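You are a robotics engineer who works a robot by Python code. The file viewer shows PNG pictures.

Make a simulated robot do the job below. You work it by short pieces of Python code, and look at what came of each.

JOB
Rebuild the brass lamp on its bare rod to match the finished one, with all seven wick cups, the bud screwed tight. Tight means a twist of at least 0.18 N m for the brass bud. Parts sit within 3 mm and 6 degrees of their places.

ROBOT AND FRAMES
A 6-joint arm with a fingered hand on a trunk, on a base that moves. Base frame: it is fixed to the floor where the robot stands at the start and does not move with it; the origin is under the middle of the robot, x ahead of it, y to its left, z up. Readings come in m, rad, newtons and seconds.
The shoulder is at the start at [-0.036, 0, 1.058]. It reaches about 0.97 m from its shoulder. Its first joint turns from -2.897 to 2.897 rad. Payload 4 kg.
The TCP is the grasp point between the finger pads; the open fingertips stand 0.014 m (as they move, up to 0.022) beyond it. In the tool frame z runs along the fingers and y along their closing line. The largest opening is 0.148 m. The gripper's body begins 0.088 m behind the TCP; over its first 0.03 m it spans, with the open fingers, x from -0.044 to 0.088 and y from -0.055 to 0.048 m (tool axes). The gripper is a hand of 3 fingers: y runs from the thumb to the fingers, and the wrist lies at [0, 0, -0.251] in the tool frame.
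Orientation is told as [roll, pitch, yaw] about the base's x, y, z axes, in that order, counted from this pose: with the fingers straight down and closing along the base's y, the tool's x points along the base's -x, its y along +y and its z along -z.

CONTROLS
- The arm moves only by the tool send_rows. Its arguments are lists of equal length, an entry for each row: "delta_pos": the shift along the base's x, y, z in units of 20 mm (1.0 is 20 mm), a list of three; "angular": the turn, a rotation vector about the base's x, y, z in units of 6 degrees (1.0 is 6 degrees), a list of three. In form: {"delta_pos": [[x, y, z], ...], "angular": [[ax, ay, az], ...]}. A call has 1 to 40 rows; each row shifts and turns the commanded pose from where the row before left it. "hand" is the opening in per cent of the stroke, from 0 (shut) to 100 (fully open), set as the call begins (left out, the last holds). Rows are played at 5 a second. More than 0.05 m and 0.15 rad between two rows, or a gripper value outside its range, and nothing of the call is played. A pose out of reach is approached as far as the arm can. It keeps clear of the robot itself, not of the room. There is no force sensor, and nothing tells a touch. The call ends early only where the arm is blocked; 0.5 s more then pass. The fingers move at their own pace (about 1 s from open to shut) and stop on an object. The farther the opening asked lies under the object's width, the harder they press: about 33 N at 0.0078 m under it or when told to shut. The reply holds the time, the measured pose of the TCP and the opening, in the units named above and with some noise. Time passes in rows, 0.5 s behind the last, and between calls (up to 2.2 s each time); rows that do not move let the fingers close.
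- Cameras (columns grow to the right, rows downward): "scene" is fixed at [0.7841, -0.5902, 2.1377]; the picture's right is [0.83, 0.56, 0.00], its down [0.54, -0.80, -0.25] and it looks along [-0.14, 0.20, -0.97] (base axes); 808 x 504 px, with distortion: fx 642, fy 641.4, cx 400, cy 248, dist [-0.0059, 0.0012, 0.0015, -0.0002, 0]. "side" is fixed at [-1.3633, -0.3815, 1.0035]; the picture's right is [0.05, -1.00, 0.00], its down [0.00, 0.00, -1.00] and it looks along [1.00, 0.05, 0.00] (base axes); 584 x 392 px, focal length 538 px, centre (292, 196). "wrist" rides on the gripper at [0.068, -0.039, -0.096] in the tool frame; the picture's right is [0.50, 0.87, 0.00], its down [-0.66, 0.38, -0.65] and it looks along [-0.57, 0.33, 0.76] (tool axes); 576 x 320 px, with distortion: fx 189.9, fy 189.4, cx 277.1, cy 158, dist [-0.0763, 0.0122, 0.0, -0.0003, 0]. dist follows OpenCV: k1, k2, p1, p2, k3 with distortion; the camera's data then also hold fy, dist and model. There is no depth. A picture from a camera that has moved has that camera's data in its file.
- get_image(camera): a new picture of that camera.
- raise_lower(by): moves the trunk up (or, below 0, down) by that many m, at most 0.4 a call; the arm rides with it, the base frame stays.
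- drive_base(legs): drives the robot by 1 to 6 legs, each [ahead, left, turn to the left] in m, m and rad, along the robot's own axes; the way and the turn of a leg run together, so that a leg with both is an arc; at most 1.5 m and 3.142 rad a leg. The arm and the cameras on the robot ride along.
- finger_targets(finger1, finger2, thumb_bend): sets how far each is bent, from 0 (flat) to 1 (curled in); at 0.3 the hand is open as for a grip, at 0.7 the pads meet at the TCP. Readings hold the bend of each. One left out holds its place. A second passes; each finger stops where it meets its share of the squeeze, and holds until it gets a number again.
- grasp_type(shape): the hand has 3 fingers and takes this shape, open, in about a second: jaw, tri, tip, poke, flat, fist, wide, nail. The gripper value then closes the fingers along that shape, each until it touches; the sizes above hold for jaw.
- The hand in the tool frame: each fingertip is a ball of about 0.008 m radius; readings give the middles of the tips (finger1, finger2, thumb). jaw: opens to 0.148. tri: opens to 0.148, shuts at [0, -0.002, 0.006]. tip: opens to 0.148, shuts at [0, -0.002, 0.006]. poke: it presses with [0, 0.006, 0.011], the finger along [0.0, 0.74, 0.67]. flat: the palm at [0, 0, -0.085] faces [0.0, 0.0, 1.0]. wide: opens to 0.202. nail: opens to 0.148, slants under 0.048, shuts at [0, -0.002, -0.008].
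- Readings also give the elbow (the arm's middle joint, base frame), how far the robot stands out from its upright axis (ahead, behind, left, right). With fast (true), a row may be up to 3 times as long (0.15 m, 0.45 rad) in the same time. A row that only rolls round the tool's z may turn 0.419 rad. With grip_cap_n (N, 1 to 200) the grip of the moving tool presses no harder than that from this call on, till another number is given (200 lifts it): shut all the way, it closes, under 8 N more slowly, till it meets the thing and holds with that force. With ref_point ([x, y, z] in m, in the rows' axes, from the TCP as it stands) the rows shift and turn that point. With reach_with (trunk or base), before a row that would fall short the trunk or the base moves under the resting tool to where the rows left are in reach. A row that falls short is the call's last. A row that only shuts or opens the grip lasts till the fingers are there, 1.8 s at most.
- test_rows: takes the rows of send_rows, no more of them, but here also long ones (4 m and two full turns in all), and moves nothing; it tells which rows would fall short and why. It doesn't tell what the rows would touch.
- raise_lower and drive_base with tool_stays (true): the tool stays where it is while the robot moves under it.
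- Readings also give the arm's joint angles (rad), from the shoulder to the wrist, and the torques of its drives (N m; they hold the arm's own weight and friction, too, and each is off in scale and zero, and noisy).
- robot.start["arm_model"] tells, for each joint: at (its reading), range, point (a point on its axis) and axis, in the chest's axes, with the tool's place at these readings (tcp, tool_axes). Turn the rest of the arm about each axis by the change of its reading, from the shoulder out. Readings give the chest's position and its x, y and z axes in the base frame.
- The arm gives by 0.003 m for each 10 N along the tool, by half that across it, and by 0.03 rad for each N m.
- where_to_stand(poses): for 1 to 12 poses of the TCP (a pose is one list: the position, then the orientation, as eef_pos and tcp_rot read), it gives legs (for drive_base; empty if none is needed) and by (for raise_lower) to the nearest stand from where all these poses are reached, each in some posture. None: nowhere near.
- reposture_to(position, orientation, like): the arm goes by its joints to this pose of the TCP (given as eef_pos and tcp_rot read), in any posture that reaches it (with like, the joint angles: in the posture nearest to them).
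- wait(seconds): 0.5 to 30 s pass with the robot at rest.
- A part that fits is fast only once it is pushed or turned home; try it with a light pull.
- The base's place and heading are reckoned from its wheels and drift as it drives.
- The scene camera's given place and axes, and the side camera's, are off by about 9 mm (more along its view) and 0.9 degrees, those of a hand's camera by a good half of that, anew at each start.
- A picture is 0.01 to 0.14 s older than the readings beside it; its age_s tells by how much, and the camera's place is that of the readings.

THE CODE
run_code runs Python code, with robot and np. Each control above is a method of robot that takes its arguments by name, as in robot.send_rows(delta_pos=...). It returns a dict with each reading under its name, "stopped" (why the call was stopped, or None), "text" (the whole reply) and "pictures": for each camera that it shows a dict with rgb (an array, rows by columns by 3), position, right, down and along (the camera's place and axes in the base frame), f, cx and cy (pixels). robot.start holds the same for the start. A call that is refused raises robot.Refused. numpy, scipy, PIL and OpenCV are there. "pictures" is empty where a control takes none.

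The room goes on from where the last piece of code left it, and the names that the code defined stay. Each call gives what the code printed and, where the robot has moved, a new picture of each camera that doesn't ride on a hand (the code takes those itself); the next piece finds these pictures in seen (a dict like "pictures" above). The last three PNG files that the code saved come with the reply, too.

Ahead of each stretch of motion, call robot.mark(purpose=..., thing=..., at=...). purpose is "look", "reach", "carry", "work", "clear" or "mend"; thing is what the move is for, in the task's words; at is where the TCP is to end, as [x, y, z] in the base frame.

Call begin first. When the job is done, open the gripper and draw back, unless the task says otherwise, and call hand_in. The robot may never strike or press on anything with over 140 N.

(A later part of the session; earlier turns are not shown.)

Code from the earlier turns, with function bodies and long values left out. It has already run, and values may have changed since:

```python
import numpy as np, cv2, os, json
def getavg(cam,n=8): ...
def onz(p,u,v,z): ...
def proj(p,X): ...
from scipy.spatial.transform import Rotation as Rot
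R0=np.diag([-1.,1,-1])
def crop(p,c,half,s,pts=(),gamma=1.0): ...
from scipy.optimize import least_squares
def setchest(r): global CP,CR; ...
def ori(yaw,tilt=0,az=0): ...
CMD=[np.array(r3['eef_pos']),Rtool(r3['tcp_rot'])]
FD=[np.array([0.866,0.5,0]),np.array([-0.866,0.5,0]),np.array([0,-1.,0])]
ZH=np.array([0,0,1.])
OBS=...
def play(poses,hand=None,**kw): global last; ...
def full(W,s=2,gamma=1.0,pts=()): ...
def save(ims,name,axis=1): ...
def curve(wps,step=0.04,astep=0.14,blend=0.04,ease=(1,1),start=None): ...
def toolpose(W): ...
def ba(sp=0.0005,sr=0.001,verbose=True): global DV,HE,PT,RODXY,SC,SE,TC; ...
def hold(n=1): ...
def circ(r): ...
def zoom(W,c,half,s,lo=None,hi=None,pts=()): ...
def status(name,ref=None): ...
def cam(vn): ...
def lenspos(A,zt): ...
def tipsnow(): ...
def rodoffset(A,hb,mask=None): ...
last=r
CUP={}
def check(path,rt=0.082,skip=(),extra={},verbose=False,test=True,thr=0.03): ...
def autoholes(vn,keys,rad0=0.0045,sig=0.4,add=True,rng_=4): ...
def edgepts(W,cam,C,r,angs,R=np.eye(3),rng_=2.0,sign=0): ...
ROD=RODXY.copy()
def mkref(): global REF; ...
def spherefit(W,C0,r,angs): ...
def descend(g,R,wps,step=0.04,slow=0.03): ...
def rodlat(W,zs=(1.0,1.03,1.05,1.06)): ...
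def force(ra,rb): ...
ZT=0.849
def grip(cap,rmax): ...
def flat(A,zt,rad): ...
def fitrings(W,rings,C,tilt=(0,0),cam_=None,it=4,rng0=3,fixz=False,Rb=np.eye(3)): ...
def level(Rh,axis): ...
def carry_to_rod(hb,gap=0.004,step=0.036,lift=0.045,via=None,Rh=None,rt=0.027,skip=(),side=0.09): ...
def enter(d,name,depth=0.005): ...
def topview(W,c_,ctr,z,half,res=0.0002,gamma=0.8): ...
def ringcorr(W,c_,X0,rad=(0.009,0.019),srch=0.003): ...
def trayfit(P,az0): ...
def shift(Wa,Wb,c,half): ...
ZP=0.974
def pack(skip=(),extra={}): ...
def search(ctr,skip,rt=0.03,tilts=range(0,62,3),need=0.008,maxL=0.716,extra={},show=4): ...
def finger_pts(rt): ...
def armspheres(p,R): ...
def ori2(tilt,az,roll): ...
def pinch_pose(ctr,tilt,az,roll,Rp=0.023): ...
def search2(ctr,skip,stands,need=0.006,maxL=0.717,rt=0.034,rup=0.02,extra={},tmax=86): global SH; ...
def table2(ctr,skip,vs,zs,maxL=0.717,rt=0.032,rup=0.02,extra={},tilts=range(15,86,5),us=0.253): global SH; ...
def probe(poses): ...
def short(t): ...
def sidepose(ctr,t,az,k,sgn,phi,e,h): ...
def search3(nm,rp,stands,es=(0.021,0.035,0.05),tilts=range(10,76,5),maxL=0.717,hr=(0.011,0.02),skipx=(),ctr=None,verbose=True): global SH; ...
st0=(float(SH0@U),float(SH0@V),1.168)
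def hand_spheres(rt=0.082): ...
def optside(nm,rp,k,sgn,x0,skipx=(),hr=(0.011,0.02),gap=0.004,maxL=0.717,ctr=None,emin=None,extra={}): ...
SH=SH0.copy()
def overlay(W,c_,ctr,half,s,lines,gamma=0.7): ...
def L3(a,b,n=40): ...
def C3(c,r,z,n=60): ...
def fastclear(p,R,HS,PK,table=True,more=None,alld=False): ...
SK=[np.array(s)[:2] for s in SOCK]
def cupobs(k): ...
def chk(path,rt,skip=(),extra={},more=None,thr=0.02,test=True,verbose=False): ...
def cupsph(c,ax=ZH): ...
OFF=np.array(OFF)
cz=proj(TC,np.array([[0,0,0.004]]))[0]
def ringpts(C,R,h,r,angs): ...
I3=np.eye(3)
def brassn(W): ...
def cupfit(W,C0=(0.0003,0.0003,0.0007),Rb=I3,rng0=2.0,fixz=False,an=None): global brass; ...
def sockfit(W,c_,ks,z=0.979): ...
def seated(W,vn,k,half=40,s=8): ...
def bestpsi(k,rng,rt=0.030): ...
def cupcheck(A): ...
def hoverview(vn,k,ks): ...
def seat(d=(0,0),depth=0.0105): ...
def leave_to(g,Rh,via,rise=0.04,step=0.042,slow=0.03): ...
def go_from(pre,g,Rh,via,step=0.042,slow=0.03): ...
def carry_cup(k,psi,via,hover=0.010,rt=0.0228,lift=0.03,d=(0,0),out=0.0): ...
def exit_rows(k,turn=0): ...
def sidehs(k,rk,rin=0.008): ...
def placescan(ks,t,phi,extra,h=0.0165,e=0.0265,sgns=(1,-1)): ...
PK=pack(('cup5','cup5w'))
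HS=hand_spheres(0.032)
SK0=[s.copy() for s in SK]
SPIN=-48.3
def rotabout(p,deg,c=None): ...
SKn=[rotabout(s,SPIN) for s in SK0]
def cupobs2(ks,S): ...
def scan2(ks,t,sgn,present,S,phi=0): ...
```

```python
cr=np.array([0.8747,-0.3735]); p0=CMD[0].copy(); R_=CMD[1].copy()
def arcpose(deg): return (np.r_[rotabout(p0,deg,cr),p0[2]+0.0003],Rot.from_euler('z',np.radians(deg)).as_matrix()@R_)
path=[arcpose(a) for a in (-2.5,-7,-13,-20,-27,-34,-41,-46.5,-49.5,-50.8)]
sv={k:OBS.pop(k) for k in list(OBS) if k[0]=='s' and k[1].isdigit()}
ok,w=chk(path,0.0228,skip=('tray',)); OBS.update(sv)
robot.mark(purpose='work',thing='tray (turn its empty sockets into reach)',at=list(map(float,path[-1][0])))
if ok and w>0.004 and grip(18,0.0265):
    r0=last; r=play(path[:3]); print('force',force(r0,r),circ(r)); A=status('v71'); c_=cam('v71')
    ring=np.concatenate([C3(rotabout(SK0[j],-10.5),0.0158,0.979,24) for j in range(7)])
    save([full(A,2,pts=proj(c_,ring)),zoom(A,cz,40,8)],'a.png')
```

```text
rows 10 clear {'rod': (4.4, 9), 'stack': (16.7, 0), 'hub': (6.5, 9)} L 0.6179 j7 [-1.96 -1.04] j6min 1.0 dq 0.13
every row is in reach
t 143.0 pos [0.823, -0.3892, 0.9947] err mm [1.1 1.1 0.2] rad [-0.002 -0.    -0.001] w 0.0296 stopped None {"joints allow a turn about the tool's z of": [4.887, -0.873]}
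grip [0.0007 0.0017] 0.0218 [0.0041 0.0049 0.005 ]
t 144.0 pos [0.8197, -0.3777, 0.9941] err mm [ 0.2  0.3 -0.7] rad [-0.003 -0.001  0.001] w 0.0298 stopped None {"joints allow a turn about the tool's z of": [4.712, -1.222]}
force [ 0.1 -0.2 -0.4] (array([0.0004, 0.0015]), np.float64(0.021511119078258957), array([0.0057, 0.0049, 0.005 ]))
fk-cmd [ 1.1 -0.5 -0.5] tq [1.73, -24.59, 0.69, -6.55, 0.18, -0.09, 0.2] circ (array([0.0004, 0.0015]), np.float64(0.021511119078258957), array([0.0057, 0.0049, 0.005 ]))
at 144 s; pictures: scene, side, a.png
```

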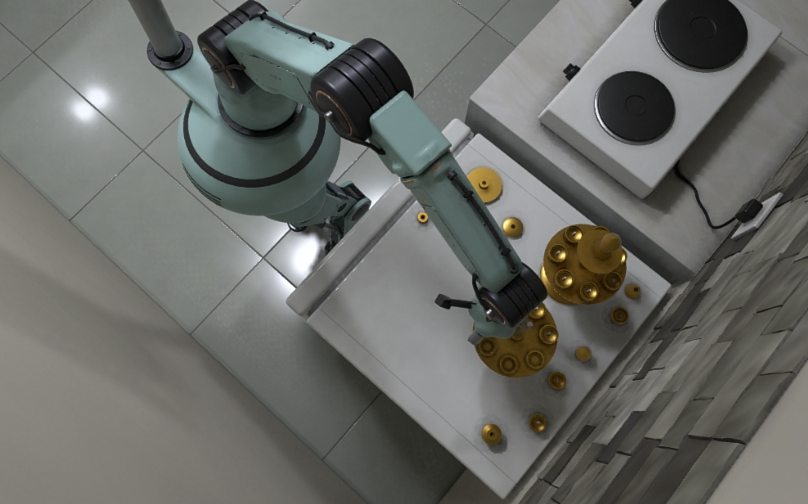

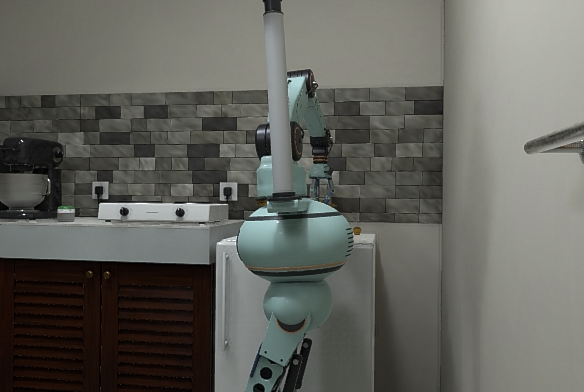

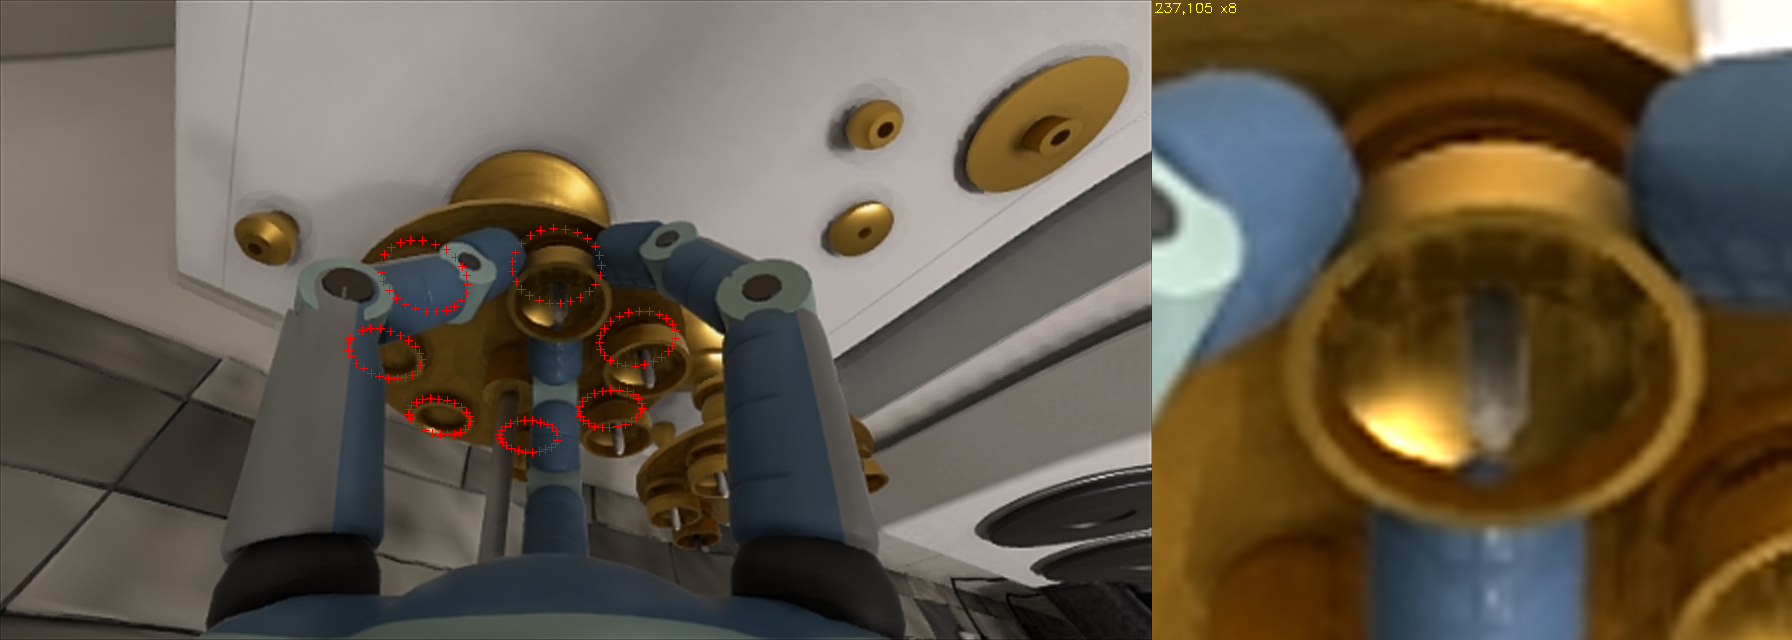

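```python
def arcpose(deg,dr=0):
    p=rotabout(p0,deg,cr); p=p+(p-cr)/np.linalg.norm(p-cr)*dr
    return (np.r_[p,p0[2]+0.0003],Rot.from_euler('z',np.radians(deg)).as_matrix()@R_)
path=[arcpose(a,dr) for a,dr in ((-18,0.0002),(-25,0.0004),(-32,0.0007),(-39,0.001),(-45,0.0012),(-49,0.0014),(-50.6,0.0015),(-50.6,0.0015))]+[arcpose(-48.3,0.0015)]
r0=last; r=play(path); print('force',force(r0,r),circ(r)); A=status('v72'); c_=cam('v72')
ring=np.concatenate([C3(SKn[j],0.0158,0.979,24) for j in range(7)])
save([full(A,2,pts=proj(c_,np.r_[ring,np.array(C3(ROD,0.059,0.85,40))])),zoom(A,cz,40,8)],'a.png')
Snow=getavg('scene',8); save(crop(Snow,(520,330),(70,60),8,pts=proj(SC,np.r_[ring,np.array(C3(ROD,0.078,0.974,40))])),'b.png')
```

```text
t 146.1 pos [0.8273, -0.3435, 0.9938] err mm [ 1.5  1.  -1. ] rad [ 0.     0.    -0.004] w 0.0298 stopped None {"joints allow a turn about the tool's z of": [4.014, -1.92]}
force [ 0.1  0.4 -0.3] (array([0.0004, 0.0015]), np.float64(0.021511119078258957), array([0.0057, 0.0049, 0.005 ]))
fk-cmd [ 1.1 -0.4  0.3] tq [2.14, -24.83, 0.4, -6.51, 0.11, -0.09, 0.22] circ (array([0.0004, 0.0015]), np.float64(0.021511119078258957), array([0.0057, 0.0049, 0.005 ]))
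at 146 s; pictures: scene, side, a.png, b.png
```

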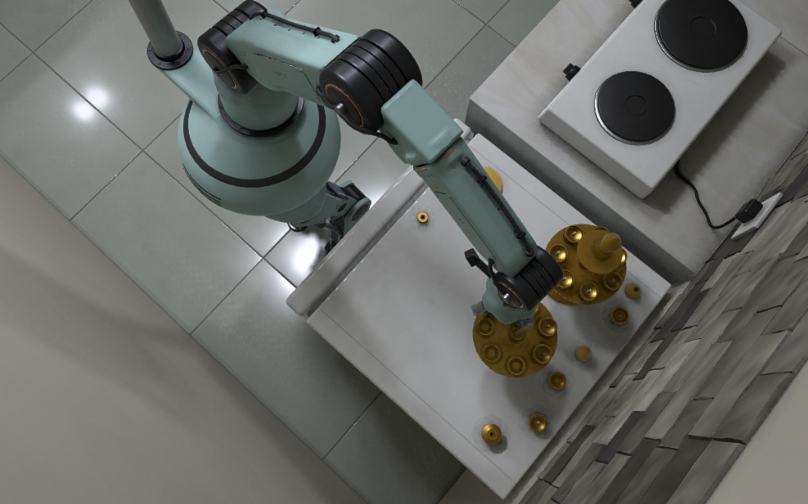

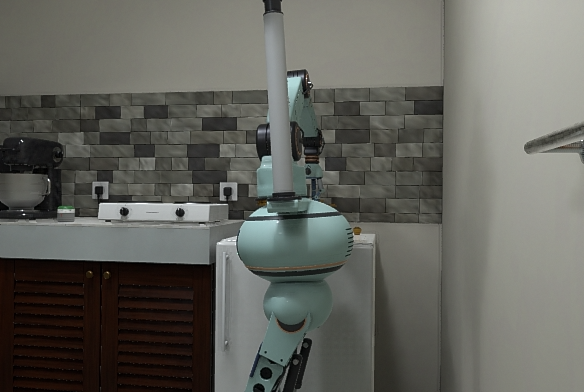

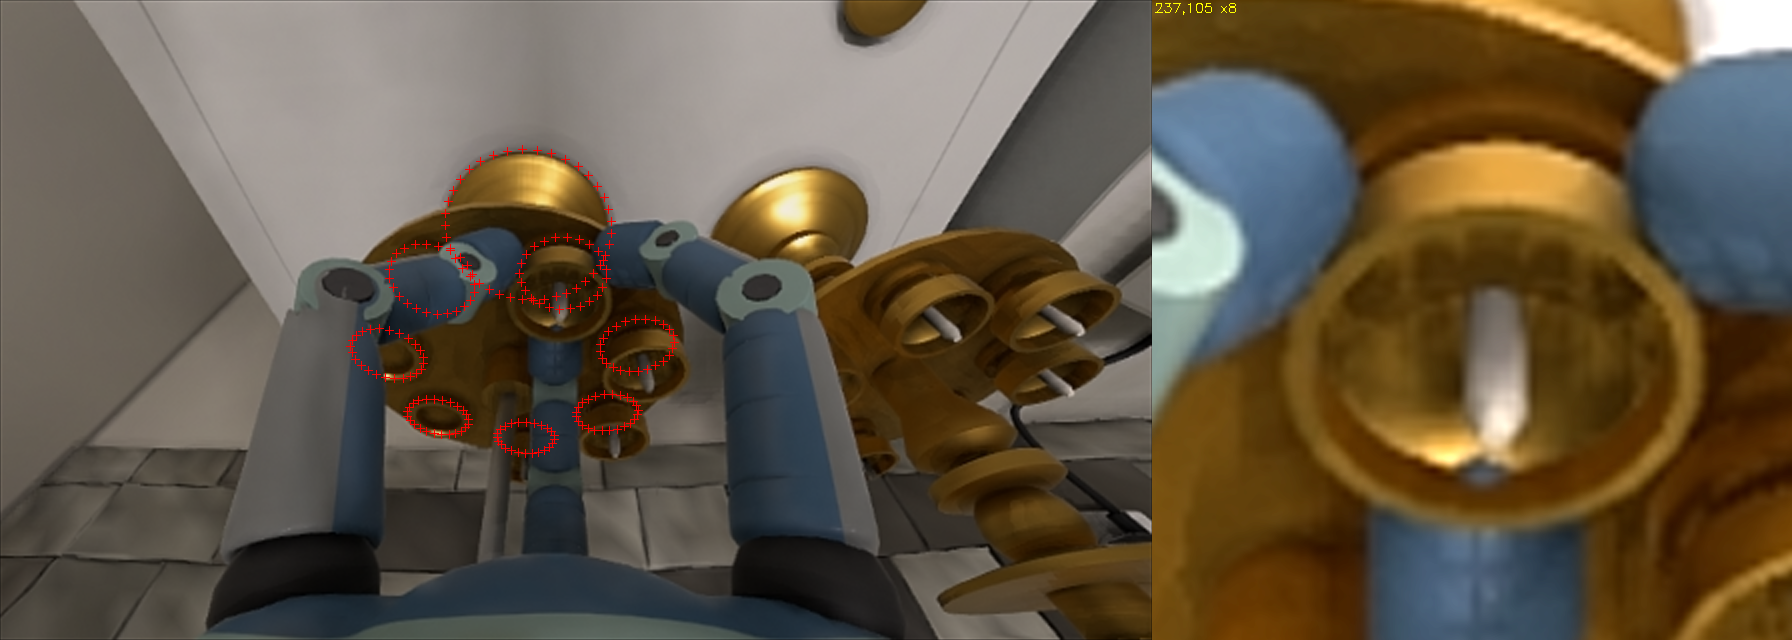

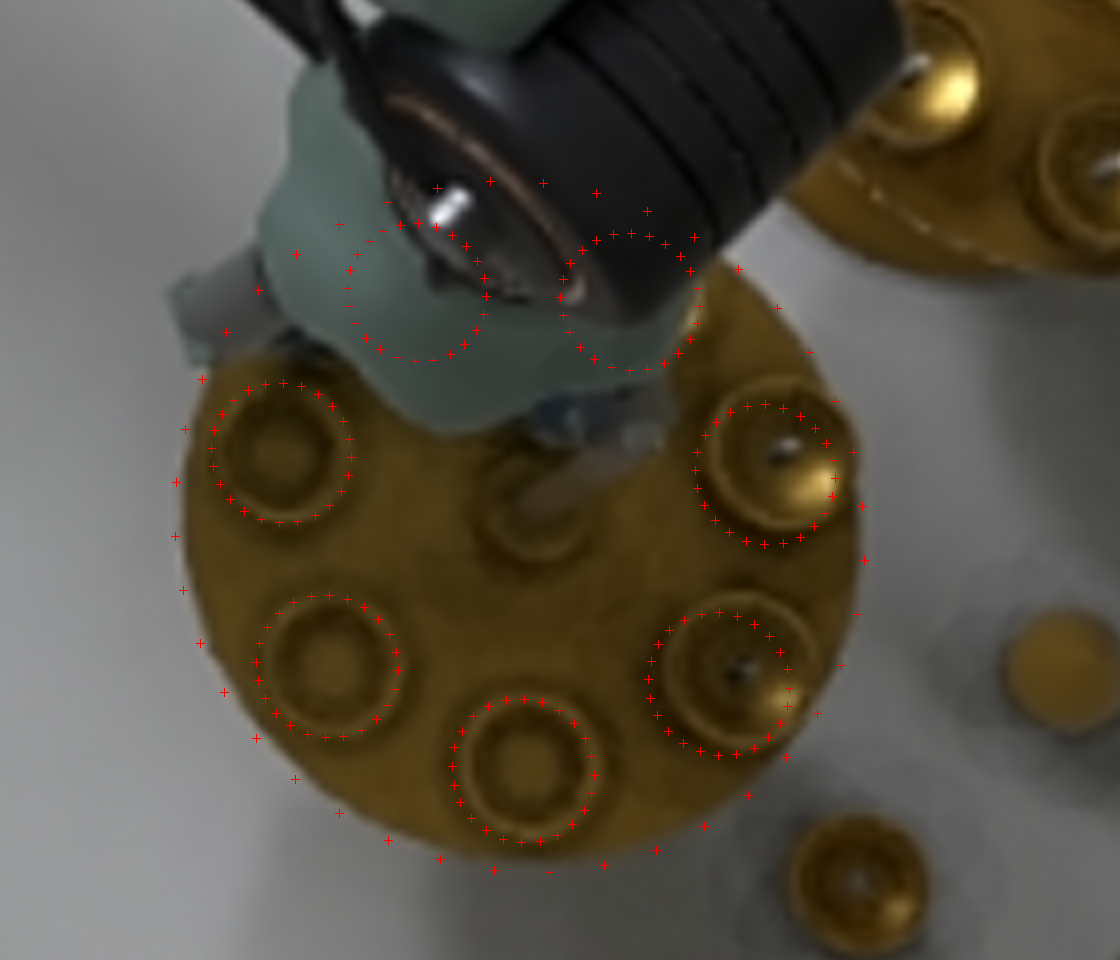

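```python
robot.mark(purpose='clear',thing='wick cup',at=list(map(float,CMD[0]+[0,0,0.04])))
r=play(hold(),hand=30,grip_cap_n=10); A3=status('v73')
SK=[s.copy() for s in SKn]; OBS.update(cupobs2([1,2,3,4],SK))
save([zoom(A,cz,40,8),zoom(A3,cz,40,8),seated(A3,'v73',4)],'a.png')
for k in range(3): optside('cup5',0.017,k,-1,(42,38,0,30,16.5),hr=(0.0155,0.0175),emin=0.029,maxL=0.714)
for k in range(3): optside('cup6',0.017,k,1,(45,33,0,45,16.5),hr=(0.0155,0.018),skipx=('cup5','cup5w'),maxL=0.714)
for k in range(3): optside('cup7',0.017,k,1,(38,28,0,48,16.5),hr=(0.0145,0.0185),skipx=('bud','cup6','cup6w'))
for k in range(3): optside('cup7',0.017,k,1,(38,28,0,48,16.5),hr=(0.0145,0.0185),skipx=('cup6','cup6w'))
```

```text
t 147.1 pos [0.8272, -0.3435, 0.9942] err mm [ 1.4  1.  -0.6] rad [ 0.     0.    -0.004] w 0.046 stopped None {"joints allow a turn about the tool's z of": [4.014, -1.92]}
fk-cmd [ 1.  -0.3  0.3] tq [1.94, -23.82, 0.75, -6.53, 0.09, -0.06, 0.15] circ (array([0.0001, 0.0002]), np.float64(0.030108604860538273), array([0.0056, 0.0063, 0.0055]))
cup5 k 0 sgn -1 clear 22.7 tray L 0.7140 tb 1.0 hin 17.2 hout 17.5 pen 0.0 [44.8 40.1  0.5 29.1 17.3]
cup5 k 1 sgn -1 clear 4.7 tray L 0.7139 tb 1.0 hin 17.5 hout 17.5 pen 0.0 [45.7 40.3 -0.  29.2 17.5]
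cup5 k 2 sgn -1 clear 13.7 vase L 0.7140 tb 1.7 hin 15.6 hout 17.5 pen 0.0 [38.  38.3  3.  31.  16.6]
cup6 k 0 sgn 1 clear 12.5 tray L 0.7140 tb 1.0 hin 18.0 hout 15.5 pen 0.0 [47.8 32.3 -2.4 53.  16.4]
cup6 k 1 sgn 1 clear 12.5 tray L 0.7140 tb 1.0 hin 18.0 hout 15.5 pen 0.0 [47.8 32.3 -2.4 53.  16.4]
cup6 k 2 sgn 1 clear 12.5 tray L 0.7140 tb 1.0 hin 18.0 hout 15.5 pen 0.0 [47.8 32.3 -2.4 53.  16.4]
cup7 k 0 sgn 1 clear 4.0 mtray L 0.7104 tb 1.3 hin 14.5 hout 16.1 pen 0.0 [36.3 26.6  1.9 53.  15.6]
cup7 k 1 sgn 1 clear 4.2 wall L 0.7109 tb 1.4 hin 14.7 hout 17.3 pen 0.0 [36.2 27.1  3.1 53.  16.4]
cup7 k 2 sgn 1 clear 4.0 mtray L 0.7104 tb 1.3 hin 14.5 hout 16.1 pen 0.0 [36.3 26.6  1.9 53.  15.6]
cup7 k 0 sgn 1 clear -1.2 mtray L 0.7168 tb 1.3 hin 15.6 hout 17.7 pen 0.0 [39.9 39.9  3.2 27.6 16.6]
cup7 k 1 sgn 1 clear -0.9 mtray L 0.7170 tb 3.1 hin 17.3 hout 16.8 pen 0.0 [40.5 40.6 -0.7 25.9 17.1]
cup7 k 2 sgn 1 clear -0.8 bud L 0.7170 tb 3.4 hin 17.4 hout 16.2 pen 0.0 [40.3 40.1 -1.9 26.9 16.8]
at 147 s; pictures: scene, side, a.png
```

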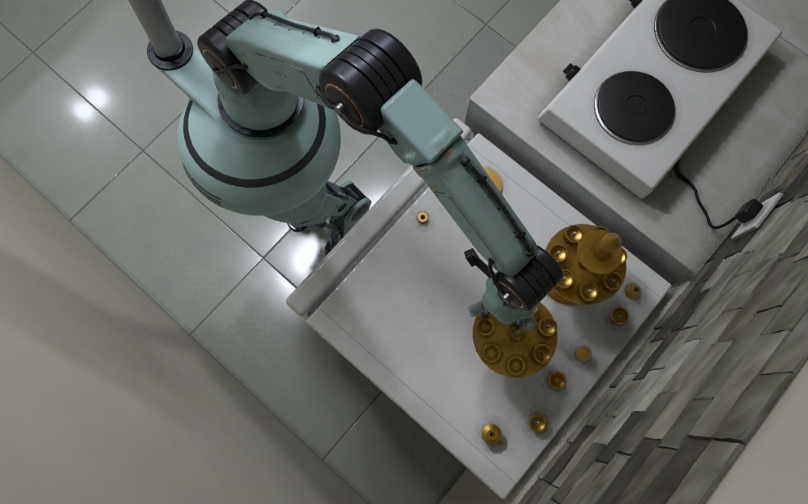

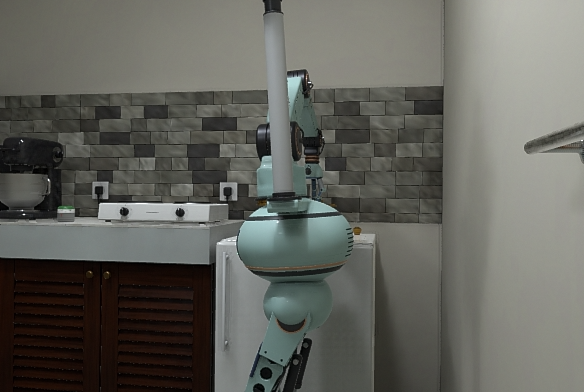

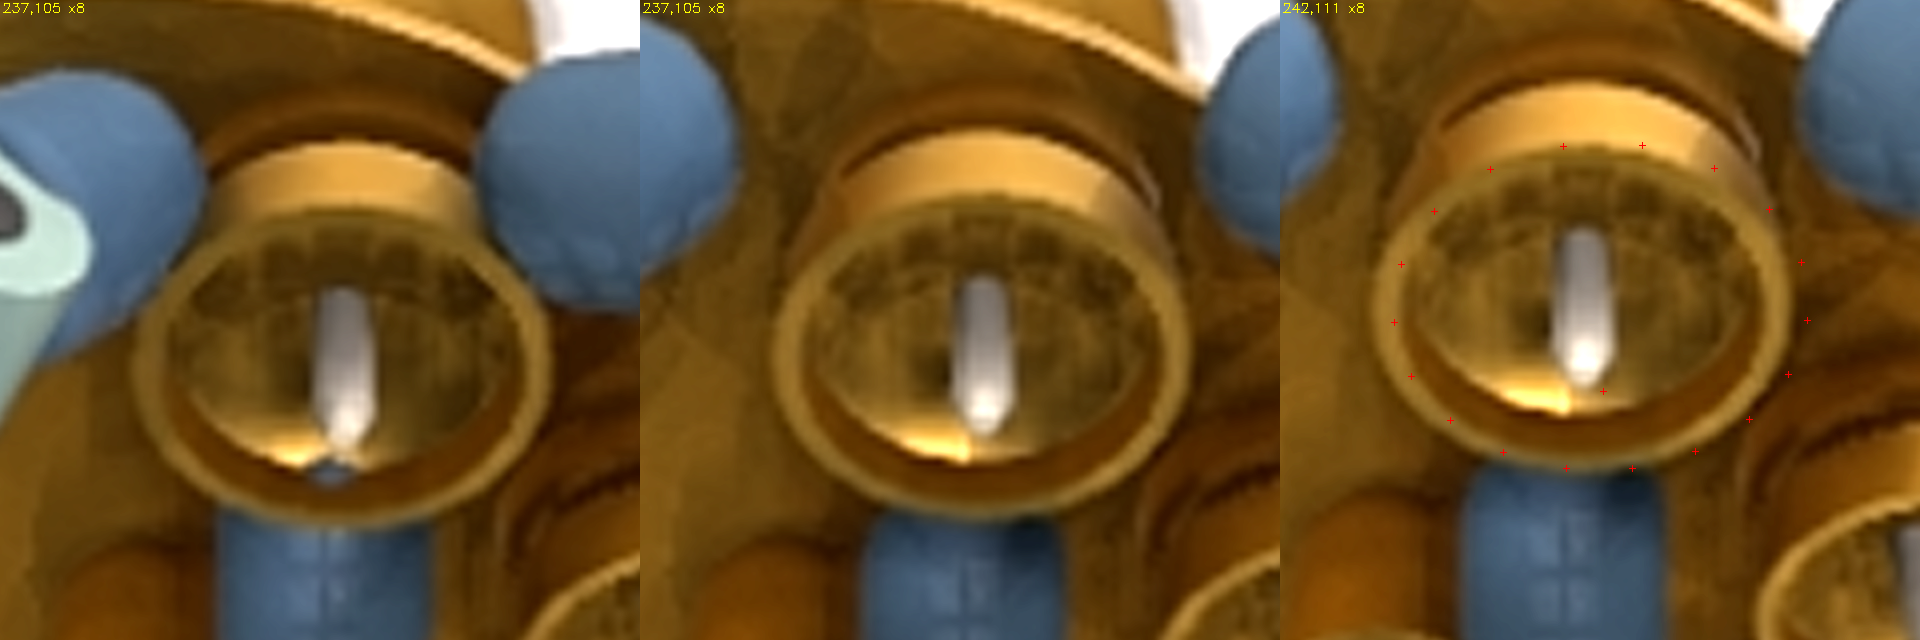

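```python
def psiof(R,t,az):
    M=(ori(0,t,az)@R0.T).T@R@R0.T; return np.degrees(np.arctan2(M[1,0],M[0,0]))
G5=dict(t=44,az=40,k=0,sgn=-1,phi=0,e=0.0265,h=0.0175)
def gpose(ctr,G,**kw):
    G={**G,**kw}; p,R,d=sidepose(ctr,G['t'],G['az'],G['k'],G['sgn'],G['phi'],G['e'],G['h']); return p-OFF,R,d
g,Rg,d=gpose(CUP['cup5'],G5); ps=psiof(Rg,44,40); print(g,ps,fastclear(g+OFF,Rg,sidehs(0,0.058),pack(('cup5w',))))
ps=ps-360 if ps>70 else ps
hov=g-Rg[:,2]*0.035
pre=exit_rows(4)
wps=[(np.array([0.765,-0.37,1.05]),ori(-72,3,40)),(np.array([0.79,-0.475,1.05]),ori(-115,14,40)),(np.array([0.885,-0.535,1.01]),ori(-165,32,40)),(hov-Rg[:,2]*0.035+[0,-0.005,0.012],ori(ps+4,43,40)),(hov,Rg)]
path=pre+curve(wps,step=0.045,astep=0.145,blend=0.05,start=pre[-1],ease=(0,1))
ok,w=chk(path,0.030,verbose=True)
```

```text
[ 0.9883 -0.4574  0.8705] 160.00072778082736 (np.float64(0.005204224944085855), 'cup5', np.float64(0.7166100161843781), np.float64(0.0017698153235480608))
0 [ 0.826 -0.344  1.005] [ 1.58  0.79  1.33  0.08  1.02 -1.09] s4 0.0024
1 [ 0.825 -0.344  1.025] [ 1.58  0.76  1.32  0.08  1.06 -1.08] rod 0.0053
2 [ 0.814 -0.339  1.039] [ 1.58  0.72  1.36  0.08  1.06 -1.08] rod 0.0113
3 [ 0.794 -0.338  1.045] [ 1.58  0.66  1.45  0.08  1.03 -1.09] rod 0.0232
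4 [ 0.787 -0.346  1.046] [ 1.61  0.64  1.49  0.1   1.01 -0.98] rod 0.0241
5 [ 0.779 -0.355  1.048] [ 1.63  0.62  1.52  0.11  1.   -0.86] rod 0.0343
6 [ 0.772 -0.363  1.049] [ 1.65  0.6   1.55  0.13  0.98 -0.75] s4 0.0493
7 [ 0.768 -0.375  1.05 ] [ 1.68  0.6   1.56  0.15  0.97 -0.66] s4 0.0535
8 [ 0.77  -0.393  1.05 ] [ 1.73  0.61  1.55  0.19  0.97 -0.58] s4 0.0537
9 [ 0.775 -0.412  1.05 ] [ 1.77  0.63  1.52  0.23  0.97 -0.5 ] s4 0.058
10 [ 0.78  -0.432  1.05 ] [ 1.81  0.65  1.49  0.27  0.98 -0.43] rod 0.0562
11 [ 0.784 -0.452  1.05 ] [ 1.85  0.68  1.46  0.31  0.98 -0.35] rod 0.0602
12 [ 0.791 -0.469  1.049] [ 1.89  0.71  1.42  0.35  0.99 -0.26] tray 0.0658
13 [ 0.802 -0.482  1.045] [ 1.92  0.75  1.35  0.4   1.01 -0.17] tray 0.0651
14 [ 0.817 -0.492  1.039] [ 1.94  0.81  1.28  0.46  1.04 -0.08] tray 0.0631
15 [ 0.832 -0.501  1.032] [1.95 0.87 1.21 0.51 1.06 0.02] tray 0.057
16 [ 0.847 -0.511  1.026] [1.97 0.92 1.14 0.56 1.08 0.12] tray 0.0524
17 [ 0.862 -0.52   1.02 ] [1.98 0.98 1.07 0.61 1.09 0.23] tray 0.0505
18 [ 0.877 -0.528  1.013] [2.   1.03 1.   0.66 1.09 0.34] tray 0.0504
19 [ 0.892 -0.528  1.   ] [1.99 1.09 0.94 0.72 1.09 0.45] tray 0.0447
20 [ 0.909 -0.52   0.982] [1.98 1.15 0.89 0.78 1.08 0.56] tray 0.0327
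21 [ 0.926 -0.51   0.963] [1.97 1.21 0.85 0.84 1.06 0.67] tray 0.0239
22 [ 0.943 -0.499  0.942] [1.95 1.27 0.8  0.9  1.04 0.78] tray 0.0218
23 [ 0.962 -0.481  0.91 ] [1.92 1.36 0.72 0.96 1.01 0.88] tray 0.0205
24 [ 0.97  -0.473  0.896] [1.9  1.4  0.68 0.97 1.   0.91] cup5 0.0139
rows 25 clear {'rod': (4.9, 0), 'cup5': (13.9, 24), 'cup5w': (16.0, 24), 'stack': (17.1, 0), 'tray': (4.3, 0), 'hub': (5.7, 0), 's3': (7.6, 0), 's4': (1.7, 0), 's4w': (15.6, 1), 'table': (16.1, 24)} L 0.7039 j7 [-1.09  0.91] j6min 0.97 dq 0.11
every row is in reach
at 147 s; pictures: scene, side
```

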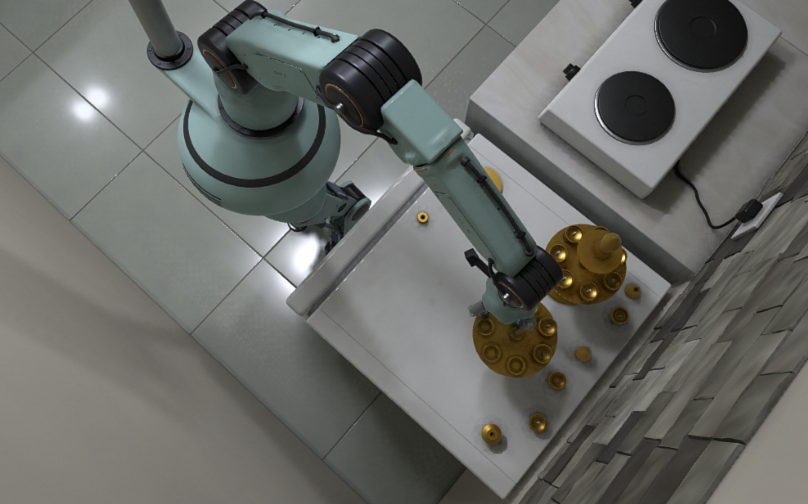

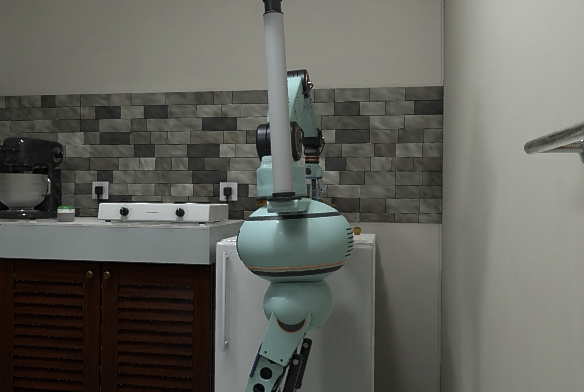

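```python
def bend(R_): return float(np.clip(0.3+(0.082-R_)/0.185,0.3,0.7))
def fingers(k=None,b=None,inner=None):
    global last
    kw={}; names=['finger1','finger2','thumb_bend']
    for i in range(3):
        v=b if i==k else inner
        if v is not None: kw[names[i]]=v
    r=robot.finger_targets(**kw); last=r; setchest(r); print('t',r['t'],'bend',r['bend'],'tips',r['fingertips'],'stopped',r['stopped']); return r
robot.mark(purpose='reach',thing='wick cup',at=list(map(float,g)))
r=play(path)
if r['stopped'] is None:
    fingers(0,bend(0.059),0.695); A=status('v74'); c_=cam('v74')
    pts=np.r_[np.array(C3(CUP['cup5'],0.0172,0.870,18)),[np.r_[CUP['cup5'][:2],0.879]],np.array(C3(CUP['cup6'],0.0172,0.870,18)),[PT['vase']]]
    save([full(A,2,pts=proj(c_,pts)),zoom(A,proj(c_,CUP['cup5'][None])[0],40,8,pts=proj(c_,pts))],'a.png')
```

```text
t 152.5 pos [0.9708, -0.4706, 0.8936] err mm [ 1.1  2.4 -2. ] rad [ 0.001  0.004 -0.003] w 0.0462 stopped None {"joints allow a turn about the tool's z of": [2.094, -3.84]}
t 153.8 bend [0.46, 0.63, 0.68] tips [[0.0443, 0.026, 0.0074], [-0.0168, 0.0096, 0.0078], [0.0008, -0.0125, 0.0069]] stopped None
fk-cmd [ 1.7  1.2 -1.3] tq [1.9, -28.94, 0.05, -7.23, 0.73, 0.01, 0.18] circ (array([0.0142, 0.0162]), np.float64(0.031674114494199726), array([0.0074, 0.0078, 0.0069]))
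at 154 s; pictures: scene, side, a.png
```

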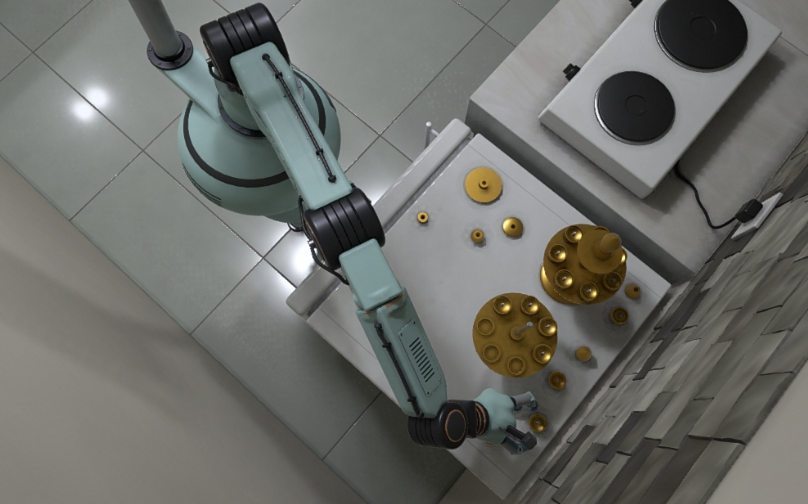

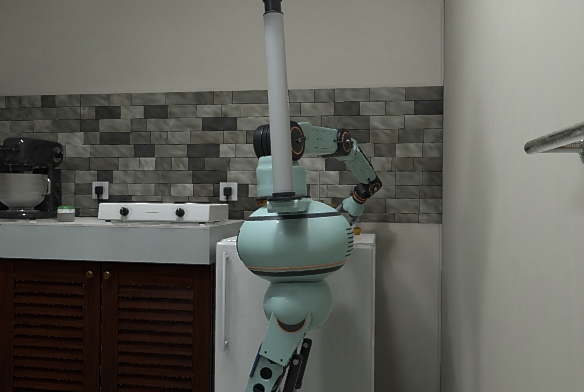

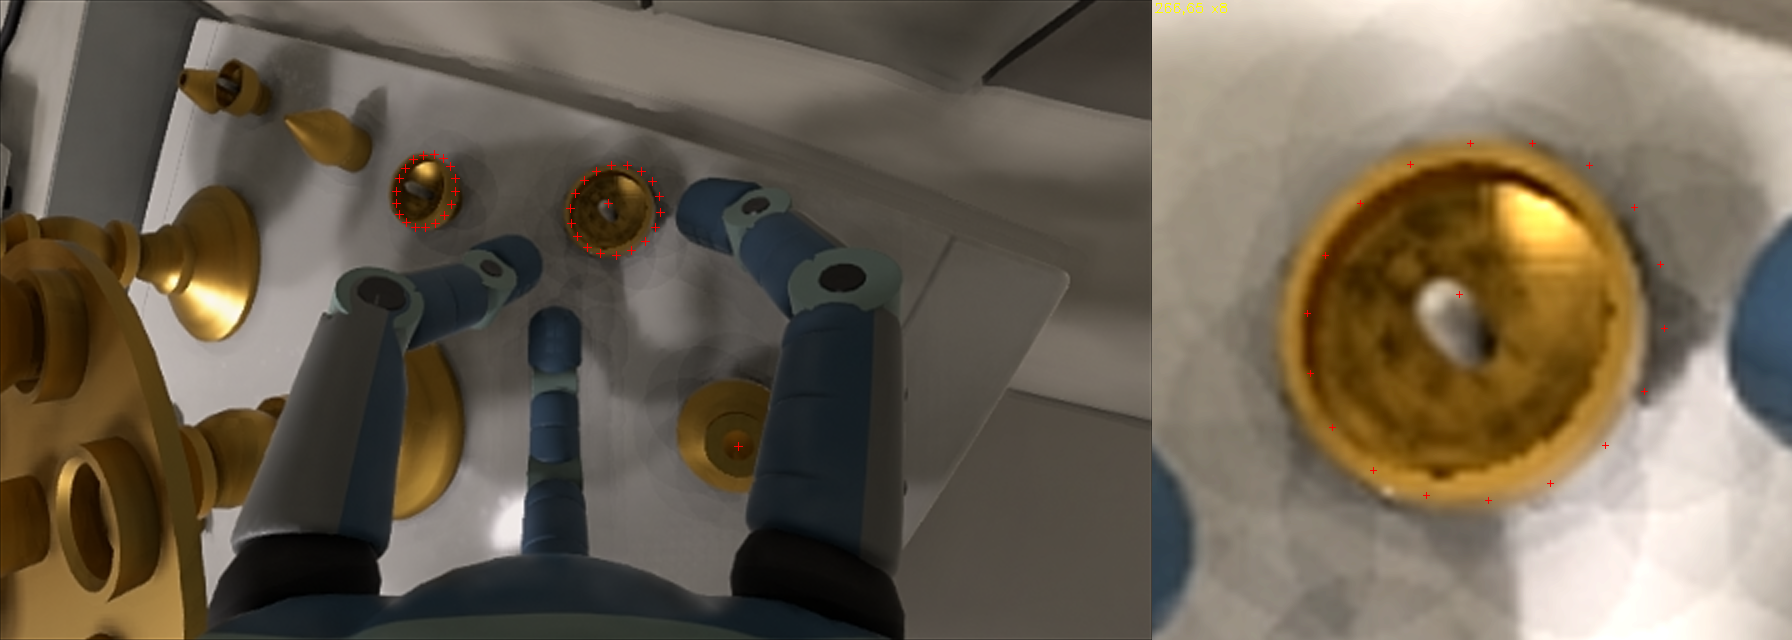

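```python
print(np.round(tipsnow(),4))
p=robot.get_image(camera='wrist'); print({k:v for k,v in p.items() if k not in('pictures','text')})
def rimfit(W,c_,X0,r_=0.0172,an=range(0,360,8),rng0=4,show=None):
    "centre of a level rim of known height from its outline"
    x=np.array(X0,float); Wb=brassn(W)
    for it in range(4):
        E=edgepts(Wb,c_,x,r_,list(an),I3,rng0 if it==0 else 1.5); P=np.array([onz(c_,u,v,x[2]) for u,v,_ in E])
        s=least_squares(lambda c:(np.linalg.norm(P[:,:2]-c[:2],axis=1)-c[2])/2e-4,np.r_[x[:2],r_],loss='cauchy',x_scale=1e-3); x[:2]=s.x[:2]
    print('rim',np.round(x,4),'r',round(s.x[2],4),'res',round(np.median(np.abs(s.fun))*0.2,2)); return x,E[:,:2]
X5,E=rimfit(A,c_,CUP['cup5']); X6,E6=rimfit(A,c_,CUP['cup6'])
pt,Rt_=toolpose(A); print('toolpose-cmd',np.round((pt-CMD[0])*1e3,1))
save([zoom(A,proj(c_,CUP['cup5'][None])[0],40,8,pts=E),zoom(A,proj(c_,CUP['cup6'][None])[0],40,8,pts=E6)],'a.png')
```

```text
[[ 0.0455  0.0256  0.0084]
 [-0.0168  0.0091  0.0088]
 [ 0.0008 -0.0132  0.0068]]
{'stopped': None, 'taken': ''}
rim [ 1.0084 -0.4705  0.87  ] r 0.0174 res 0.14
rim [ 0.9996 -0.3798  0.87  ] r 0.0169 res 0.13
toolpose-cmd [ 2.4  3.2 -1.4]
at 154 s; pictures: scene, side, a.png
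```

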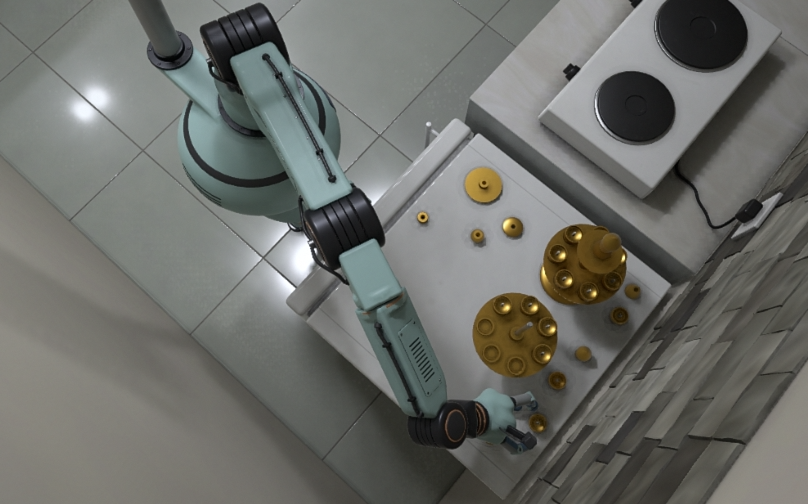

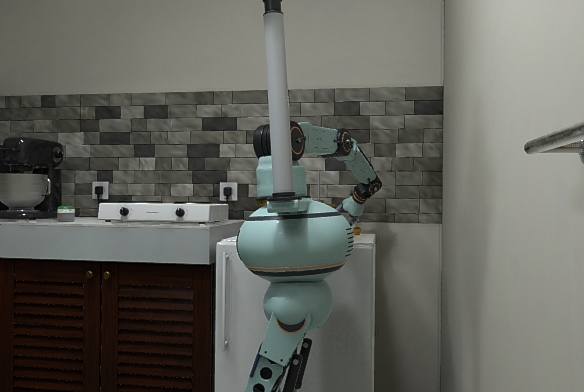

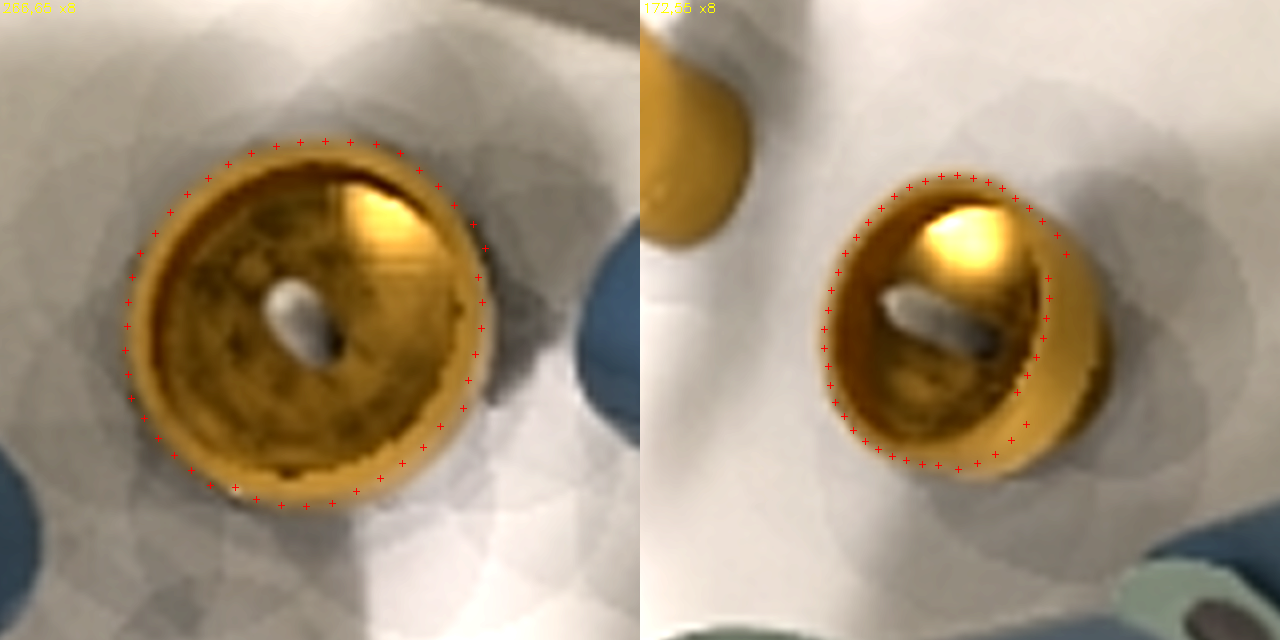

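```python
r=fingers(0,0.41,0.70); print(r['text'])
```

```text
t 154.7 bend [0.41, 0.69, 0.7] tips [[0.0528, 0.0304, 0.006], [-0.0084, 0.0034, 0.0064], [0.0005, -0.0087, 0.0064]] stopped None
t: 154.7
eef_pos: [0.9707, -0.4709, 0.8941]
tcp_rot: [-0.696, 0.353, 2.661]
width: 0.0508
shape: fingers
bend: [0.41, 0.69, 0.7]
fingertips: [[0.0528, 0.0304, 0.006], [-0.0084, 0.0034, 0.0064], [0.0005, -0.0087, 0.0064]]
joint angles: [1.901, 1.405, 0.0, 0.67, 0.965, 1.002, 0.92]
joint torques: [1.62, -28.79, 0.44, -6.91, 0.67, 0.01, 0.16]
elbow: [0.5575, -0.4214, 1.1992]
trunk travel left (down, up): [-0.315, 0.002]
robot x, y, heading: [0.2289, -0.2344, 1.405]
stands out: [0.26, 0.306, 0.365, 0.833]
chest position: [0.2216, -0.2742, 1.1698]
chest axes: [[0.1646, 0.9838, -0.0715], [-0.9863, 0.1651, 0.0], [0.0118, 0.0705, 0.9974]]
at 155 s; pictures: scene, side
```

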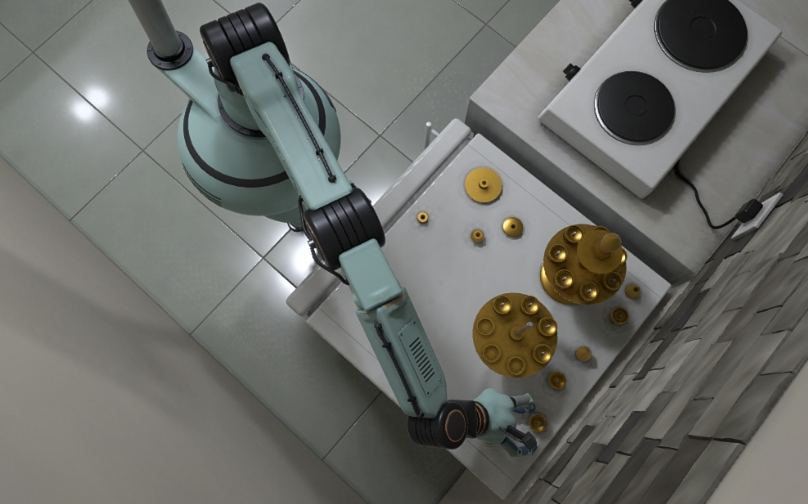

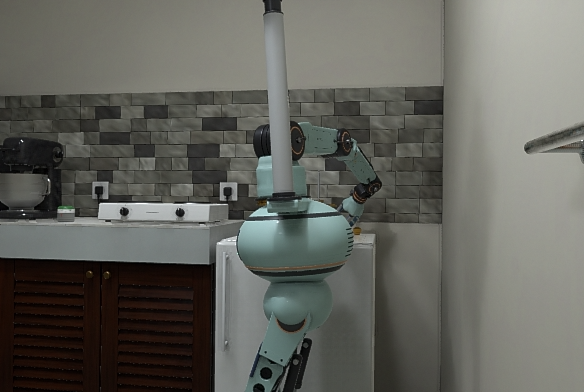

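```python
def cmdpos(X,A,dz=None):
    "a point seen from the wrist view A, in commanded coordinates"
    o=toolpose(A)[0]-A['cmd'][0]; return np.array(X)-o
def gpose2(cxy,G,dz=0,**kw):
    G={**G,**kw}; p,R,d=sidepose(cxy,G['t'],G['az'],G['k'],G['sgn'],G['phi'],G['e'],G['h']); return p+[0,0,dz],R,d
g,Rg,d=gpose2(cmdpos(X5,A),G5,dz=0.0015,e=0.027)
p0=CMD[0].copy(); lat=(g-p0)-Rg[:,2]*((g-p0)@Rg[:,2]); print(np.round(lat*1e3,1))
path=[(g-Rg[:,2]*s,Rg) for s in (0.026,0.015,0.006,0.0)]
OBS['cup5']=(X5[:2]-[0.0016,0.0013],)+OBS['cup5'][1:]; OBS['cup5w']=(OBS['cup5'][0],)+OBS['cup5w'][1:]
ok,w=chk(path,[0.061,0.009,0.0087])
if ok and w>0.002:
    r0=last; r=play(path); print('force',force(r0,r)); A=status('v75'); c_=cam('v75')
    X,E=rimfit(A,c_,X5); pt,Rt_=toolpose(A); ct=(np.r_[X[:2],ZT+0.0165]-pt)@Rt_; print('cup in tool',np.round(ct*1e3,1),'along/across finger',np.round([ct@FD[0]*1e3,ct@np.cross(ZH,FD[0])*1e3],1))
    save([full(A,2),zoom(A,proj(c_,X[None])[0],50,6,pts=E)],'a.png')
```

```text
[-1.7  2.6  0.4]
rows 4 clear {'cup5': (6.2, 3), 'cup5w': (19.8, 2), 'table': (2.9, 3)} L 0.7133 j7 [0.91 0.97] j6min 0.99 dq 0.05
every row is in reach
t 155.9 pos [0.987, -0.4543, 0.8708] err mm [ 1.2  1.2 -1.2] rad [ 0.     0.002 -0.002] w 0.0508 stopped None {"joints allow a turn about the tool's z of": [1.92, -3.84]}
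force [ 0.4  0.1 -0.5]
fk-cmd [ 1.3  1.3 -0. ] tq [1.65, -29.22, 0.59, -7.1, 0.66, 0.06, 0.18] circ (array([0.0223, 0.0167]), np.float64(0.03344664215428856), array([0.006 , 0.0064, 0.0064]))
rim [ 1.0086 -0.4713  0.87  ] r 0.0177 res 0.17
cup in tool [22.8 15.3  7.6] along/across finger [27.4  1.9]
at 156 s; pictures: scene, side, a.png
```

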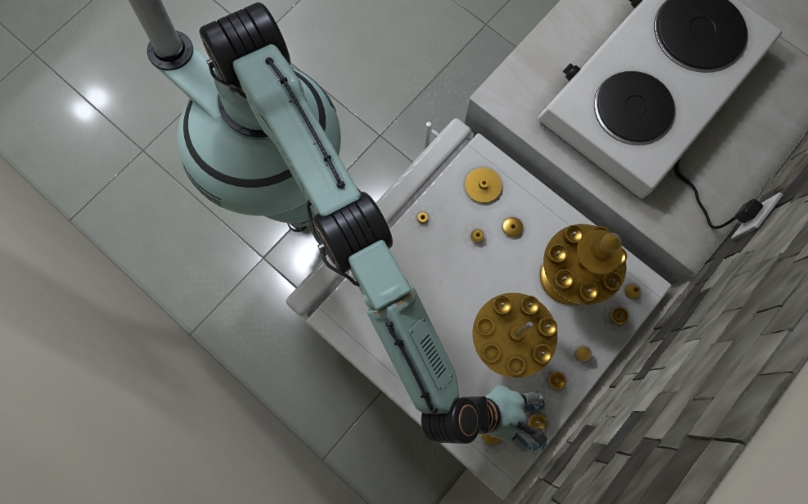

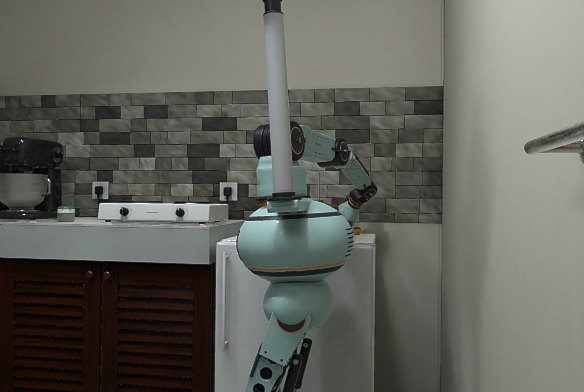

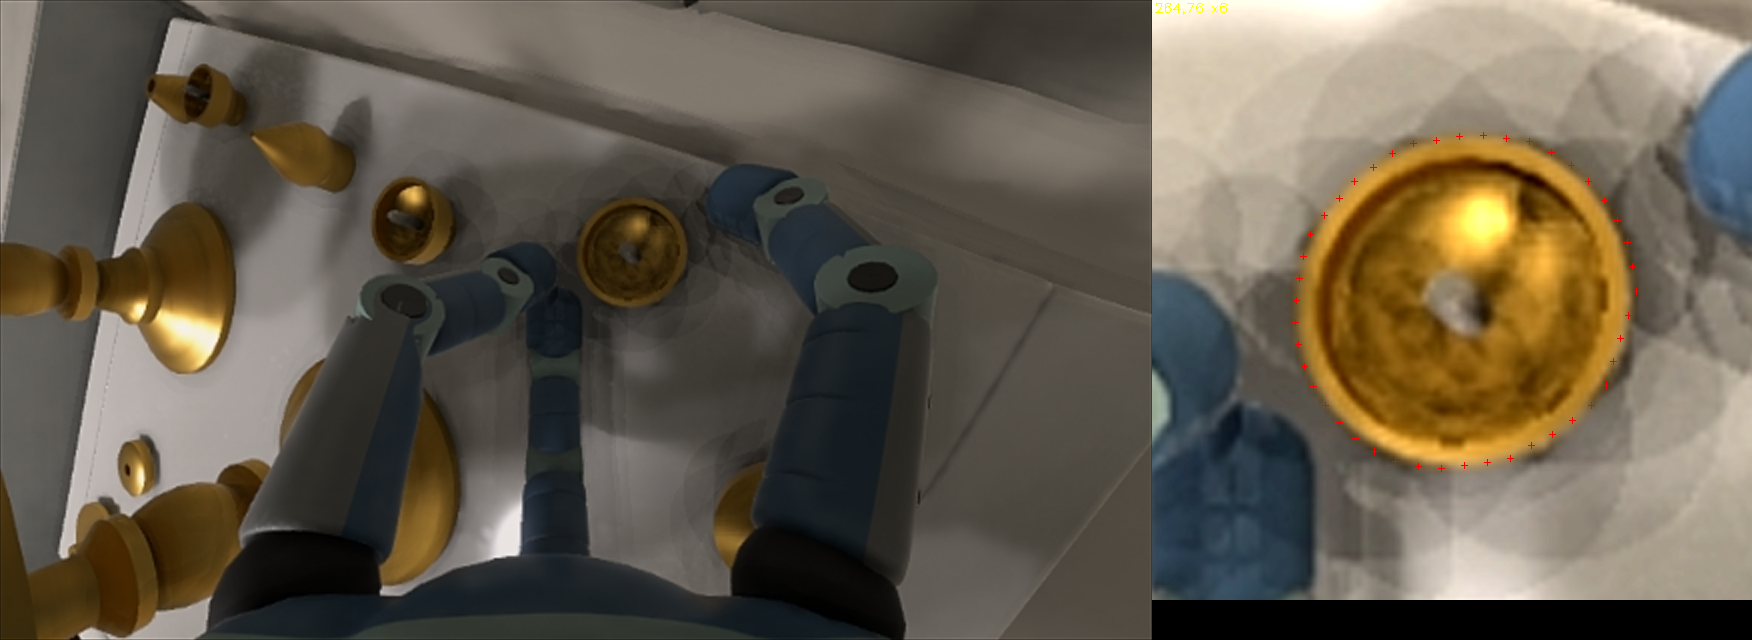

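```python
r=fingers(0,0.62); B=status('v76'); c_=cam('v76')
def cupstate(B,vn,X0,k):
    c_=cam(vn); X,E=rimfit(B,c_,X0,rng0=5); pt,Rt_=toolpose(B); ct=(np.r_[X[:2],X0[2]-0.0045]-pt)@Rt_
    print('cup in tool',np.round(ct*1e3,1),'along/across finger',np.round([ct@FD[k]*1e3,ct@np.cross(ZH,FD[k])*1e3],1),'tip R',np.round([np.array(t)@d_*1e3 for t,d_ in zip(last['fingertips'],FD)],1)); return X,E,ct
X2,E,ct=cupstate(B,'v76',X-d*0.007,0)
save([zoom(A,proj(c_,X[None])[0],60,6),zoom(B,proj(c_,X[None])[0],60,6,pts=E)],'a.png')
```

```text
t 157.2 bend [0.52, 0.69, 0.7] tips [[0.0362, 0.0206, 0.0076], [-0.0084, 0.0034, 0.0064], [-0.0002, -0.0088, 0.0069]] stopped None
fk-cmd [ 1.1 -0.1  0.3] tq [2.11, -29.28, 0.25, -6.9, 0.72, -0.02, 0.14] circ (array([0.0147, 0.01  ]), np.float64(0.023992914902597442), array([0.0076, 0.0064, 0.0069]))
rim [ 1.0019 -0.4643  0.87  ] r 0.0176 res 0.13
cup in tool [14.3 10.7  7. ] along/across finger [17.8  2.1] tip R [41.6  9.   8.8]
at 157 s; pictures: scene, side, a.png
```

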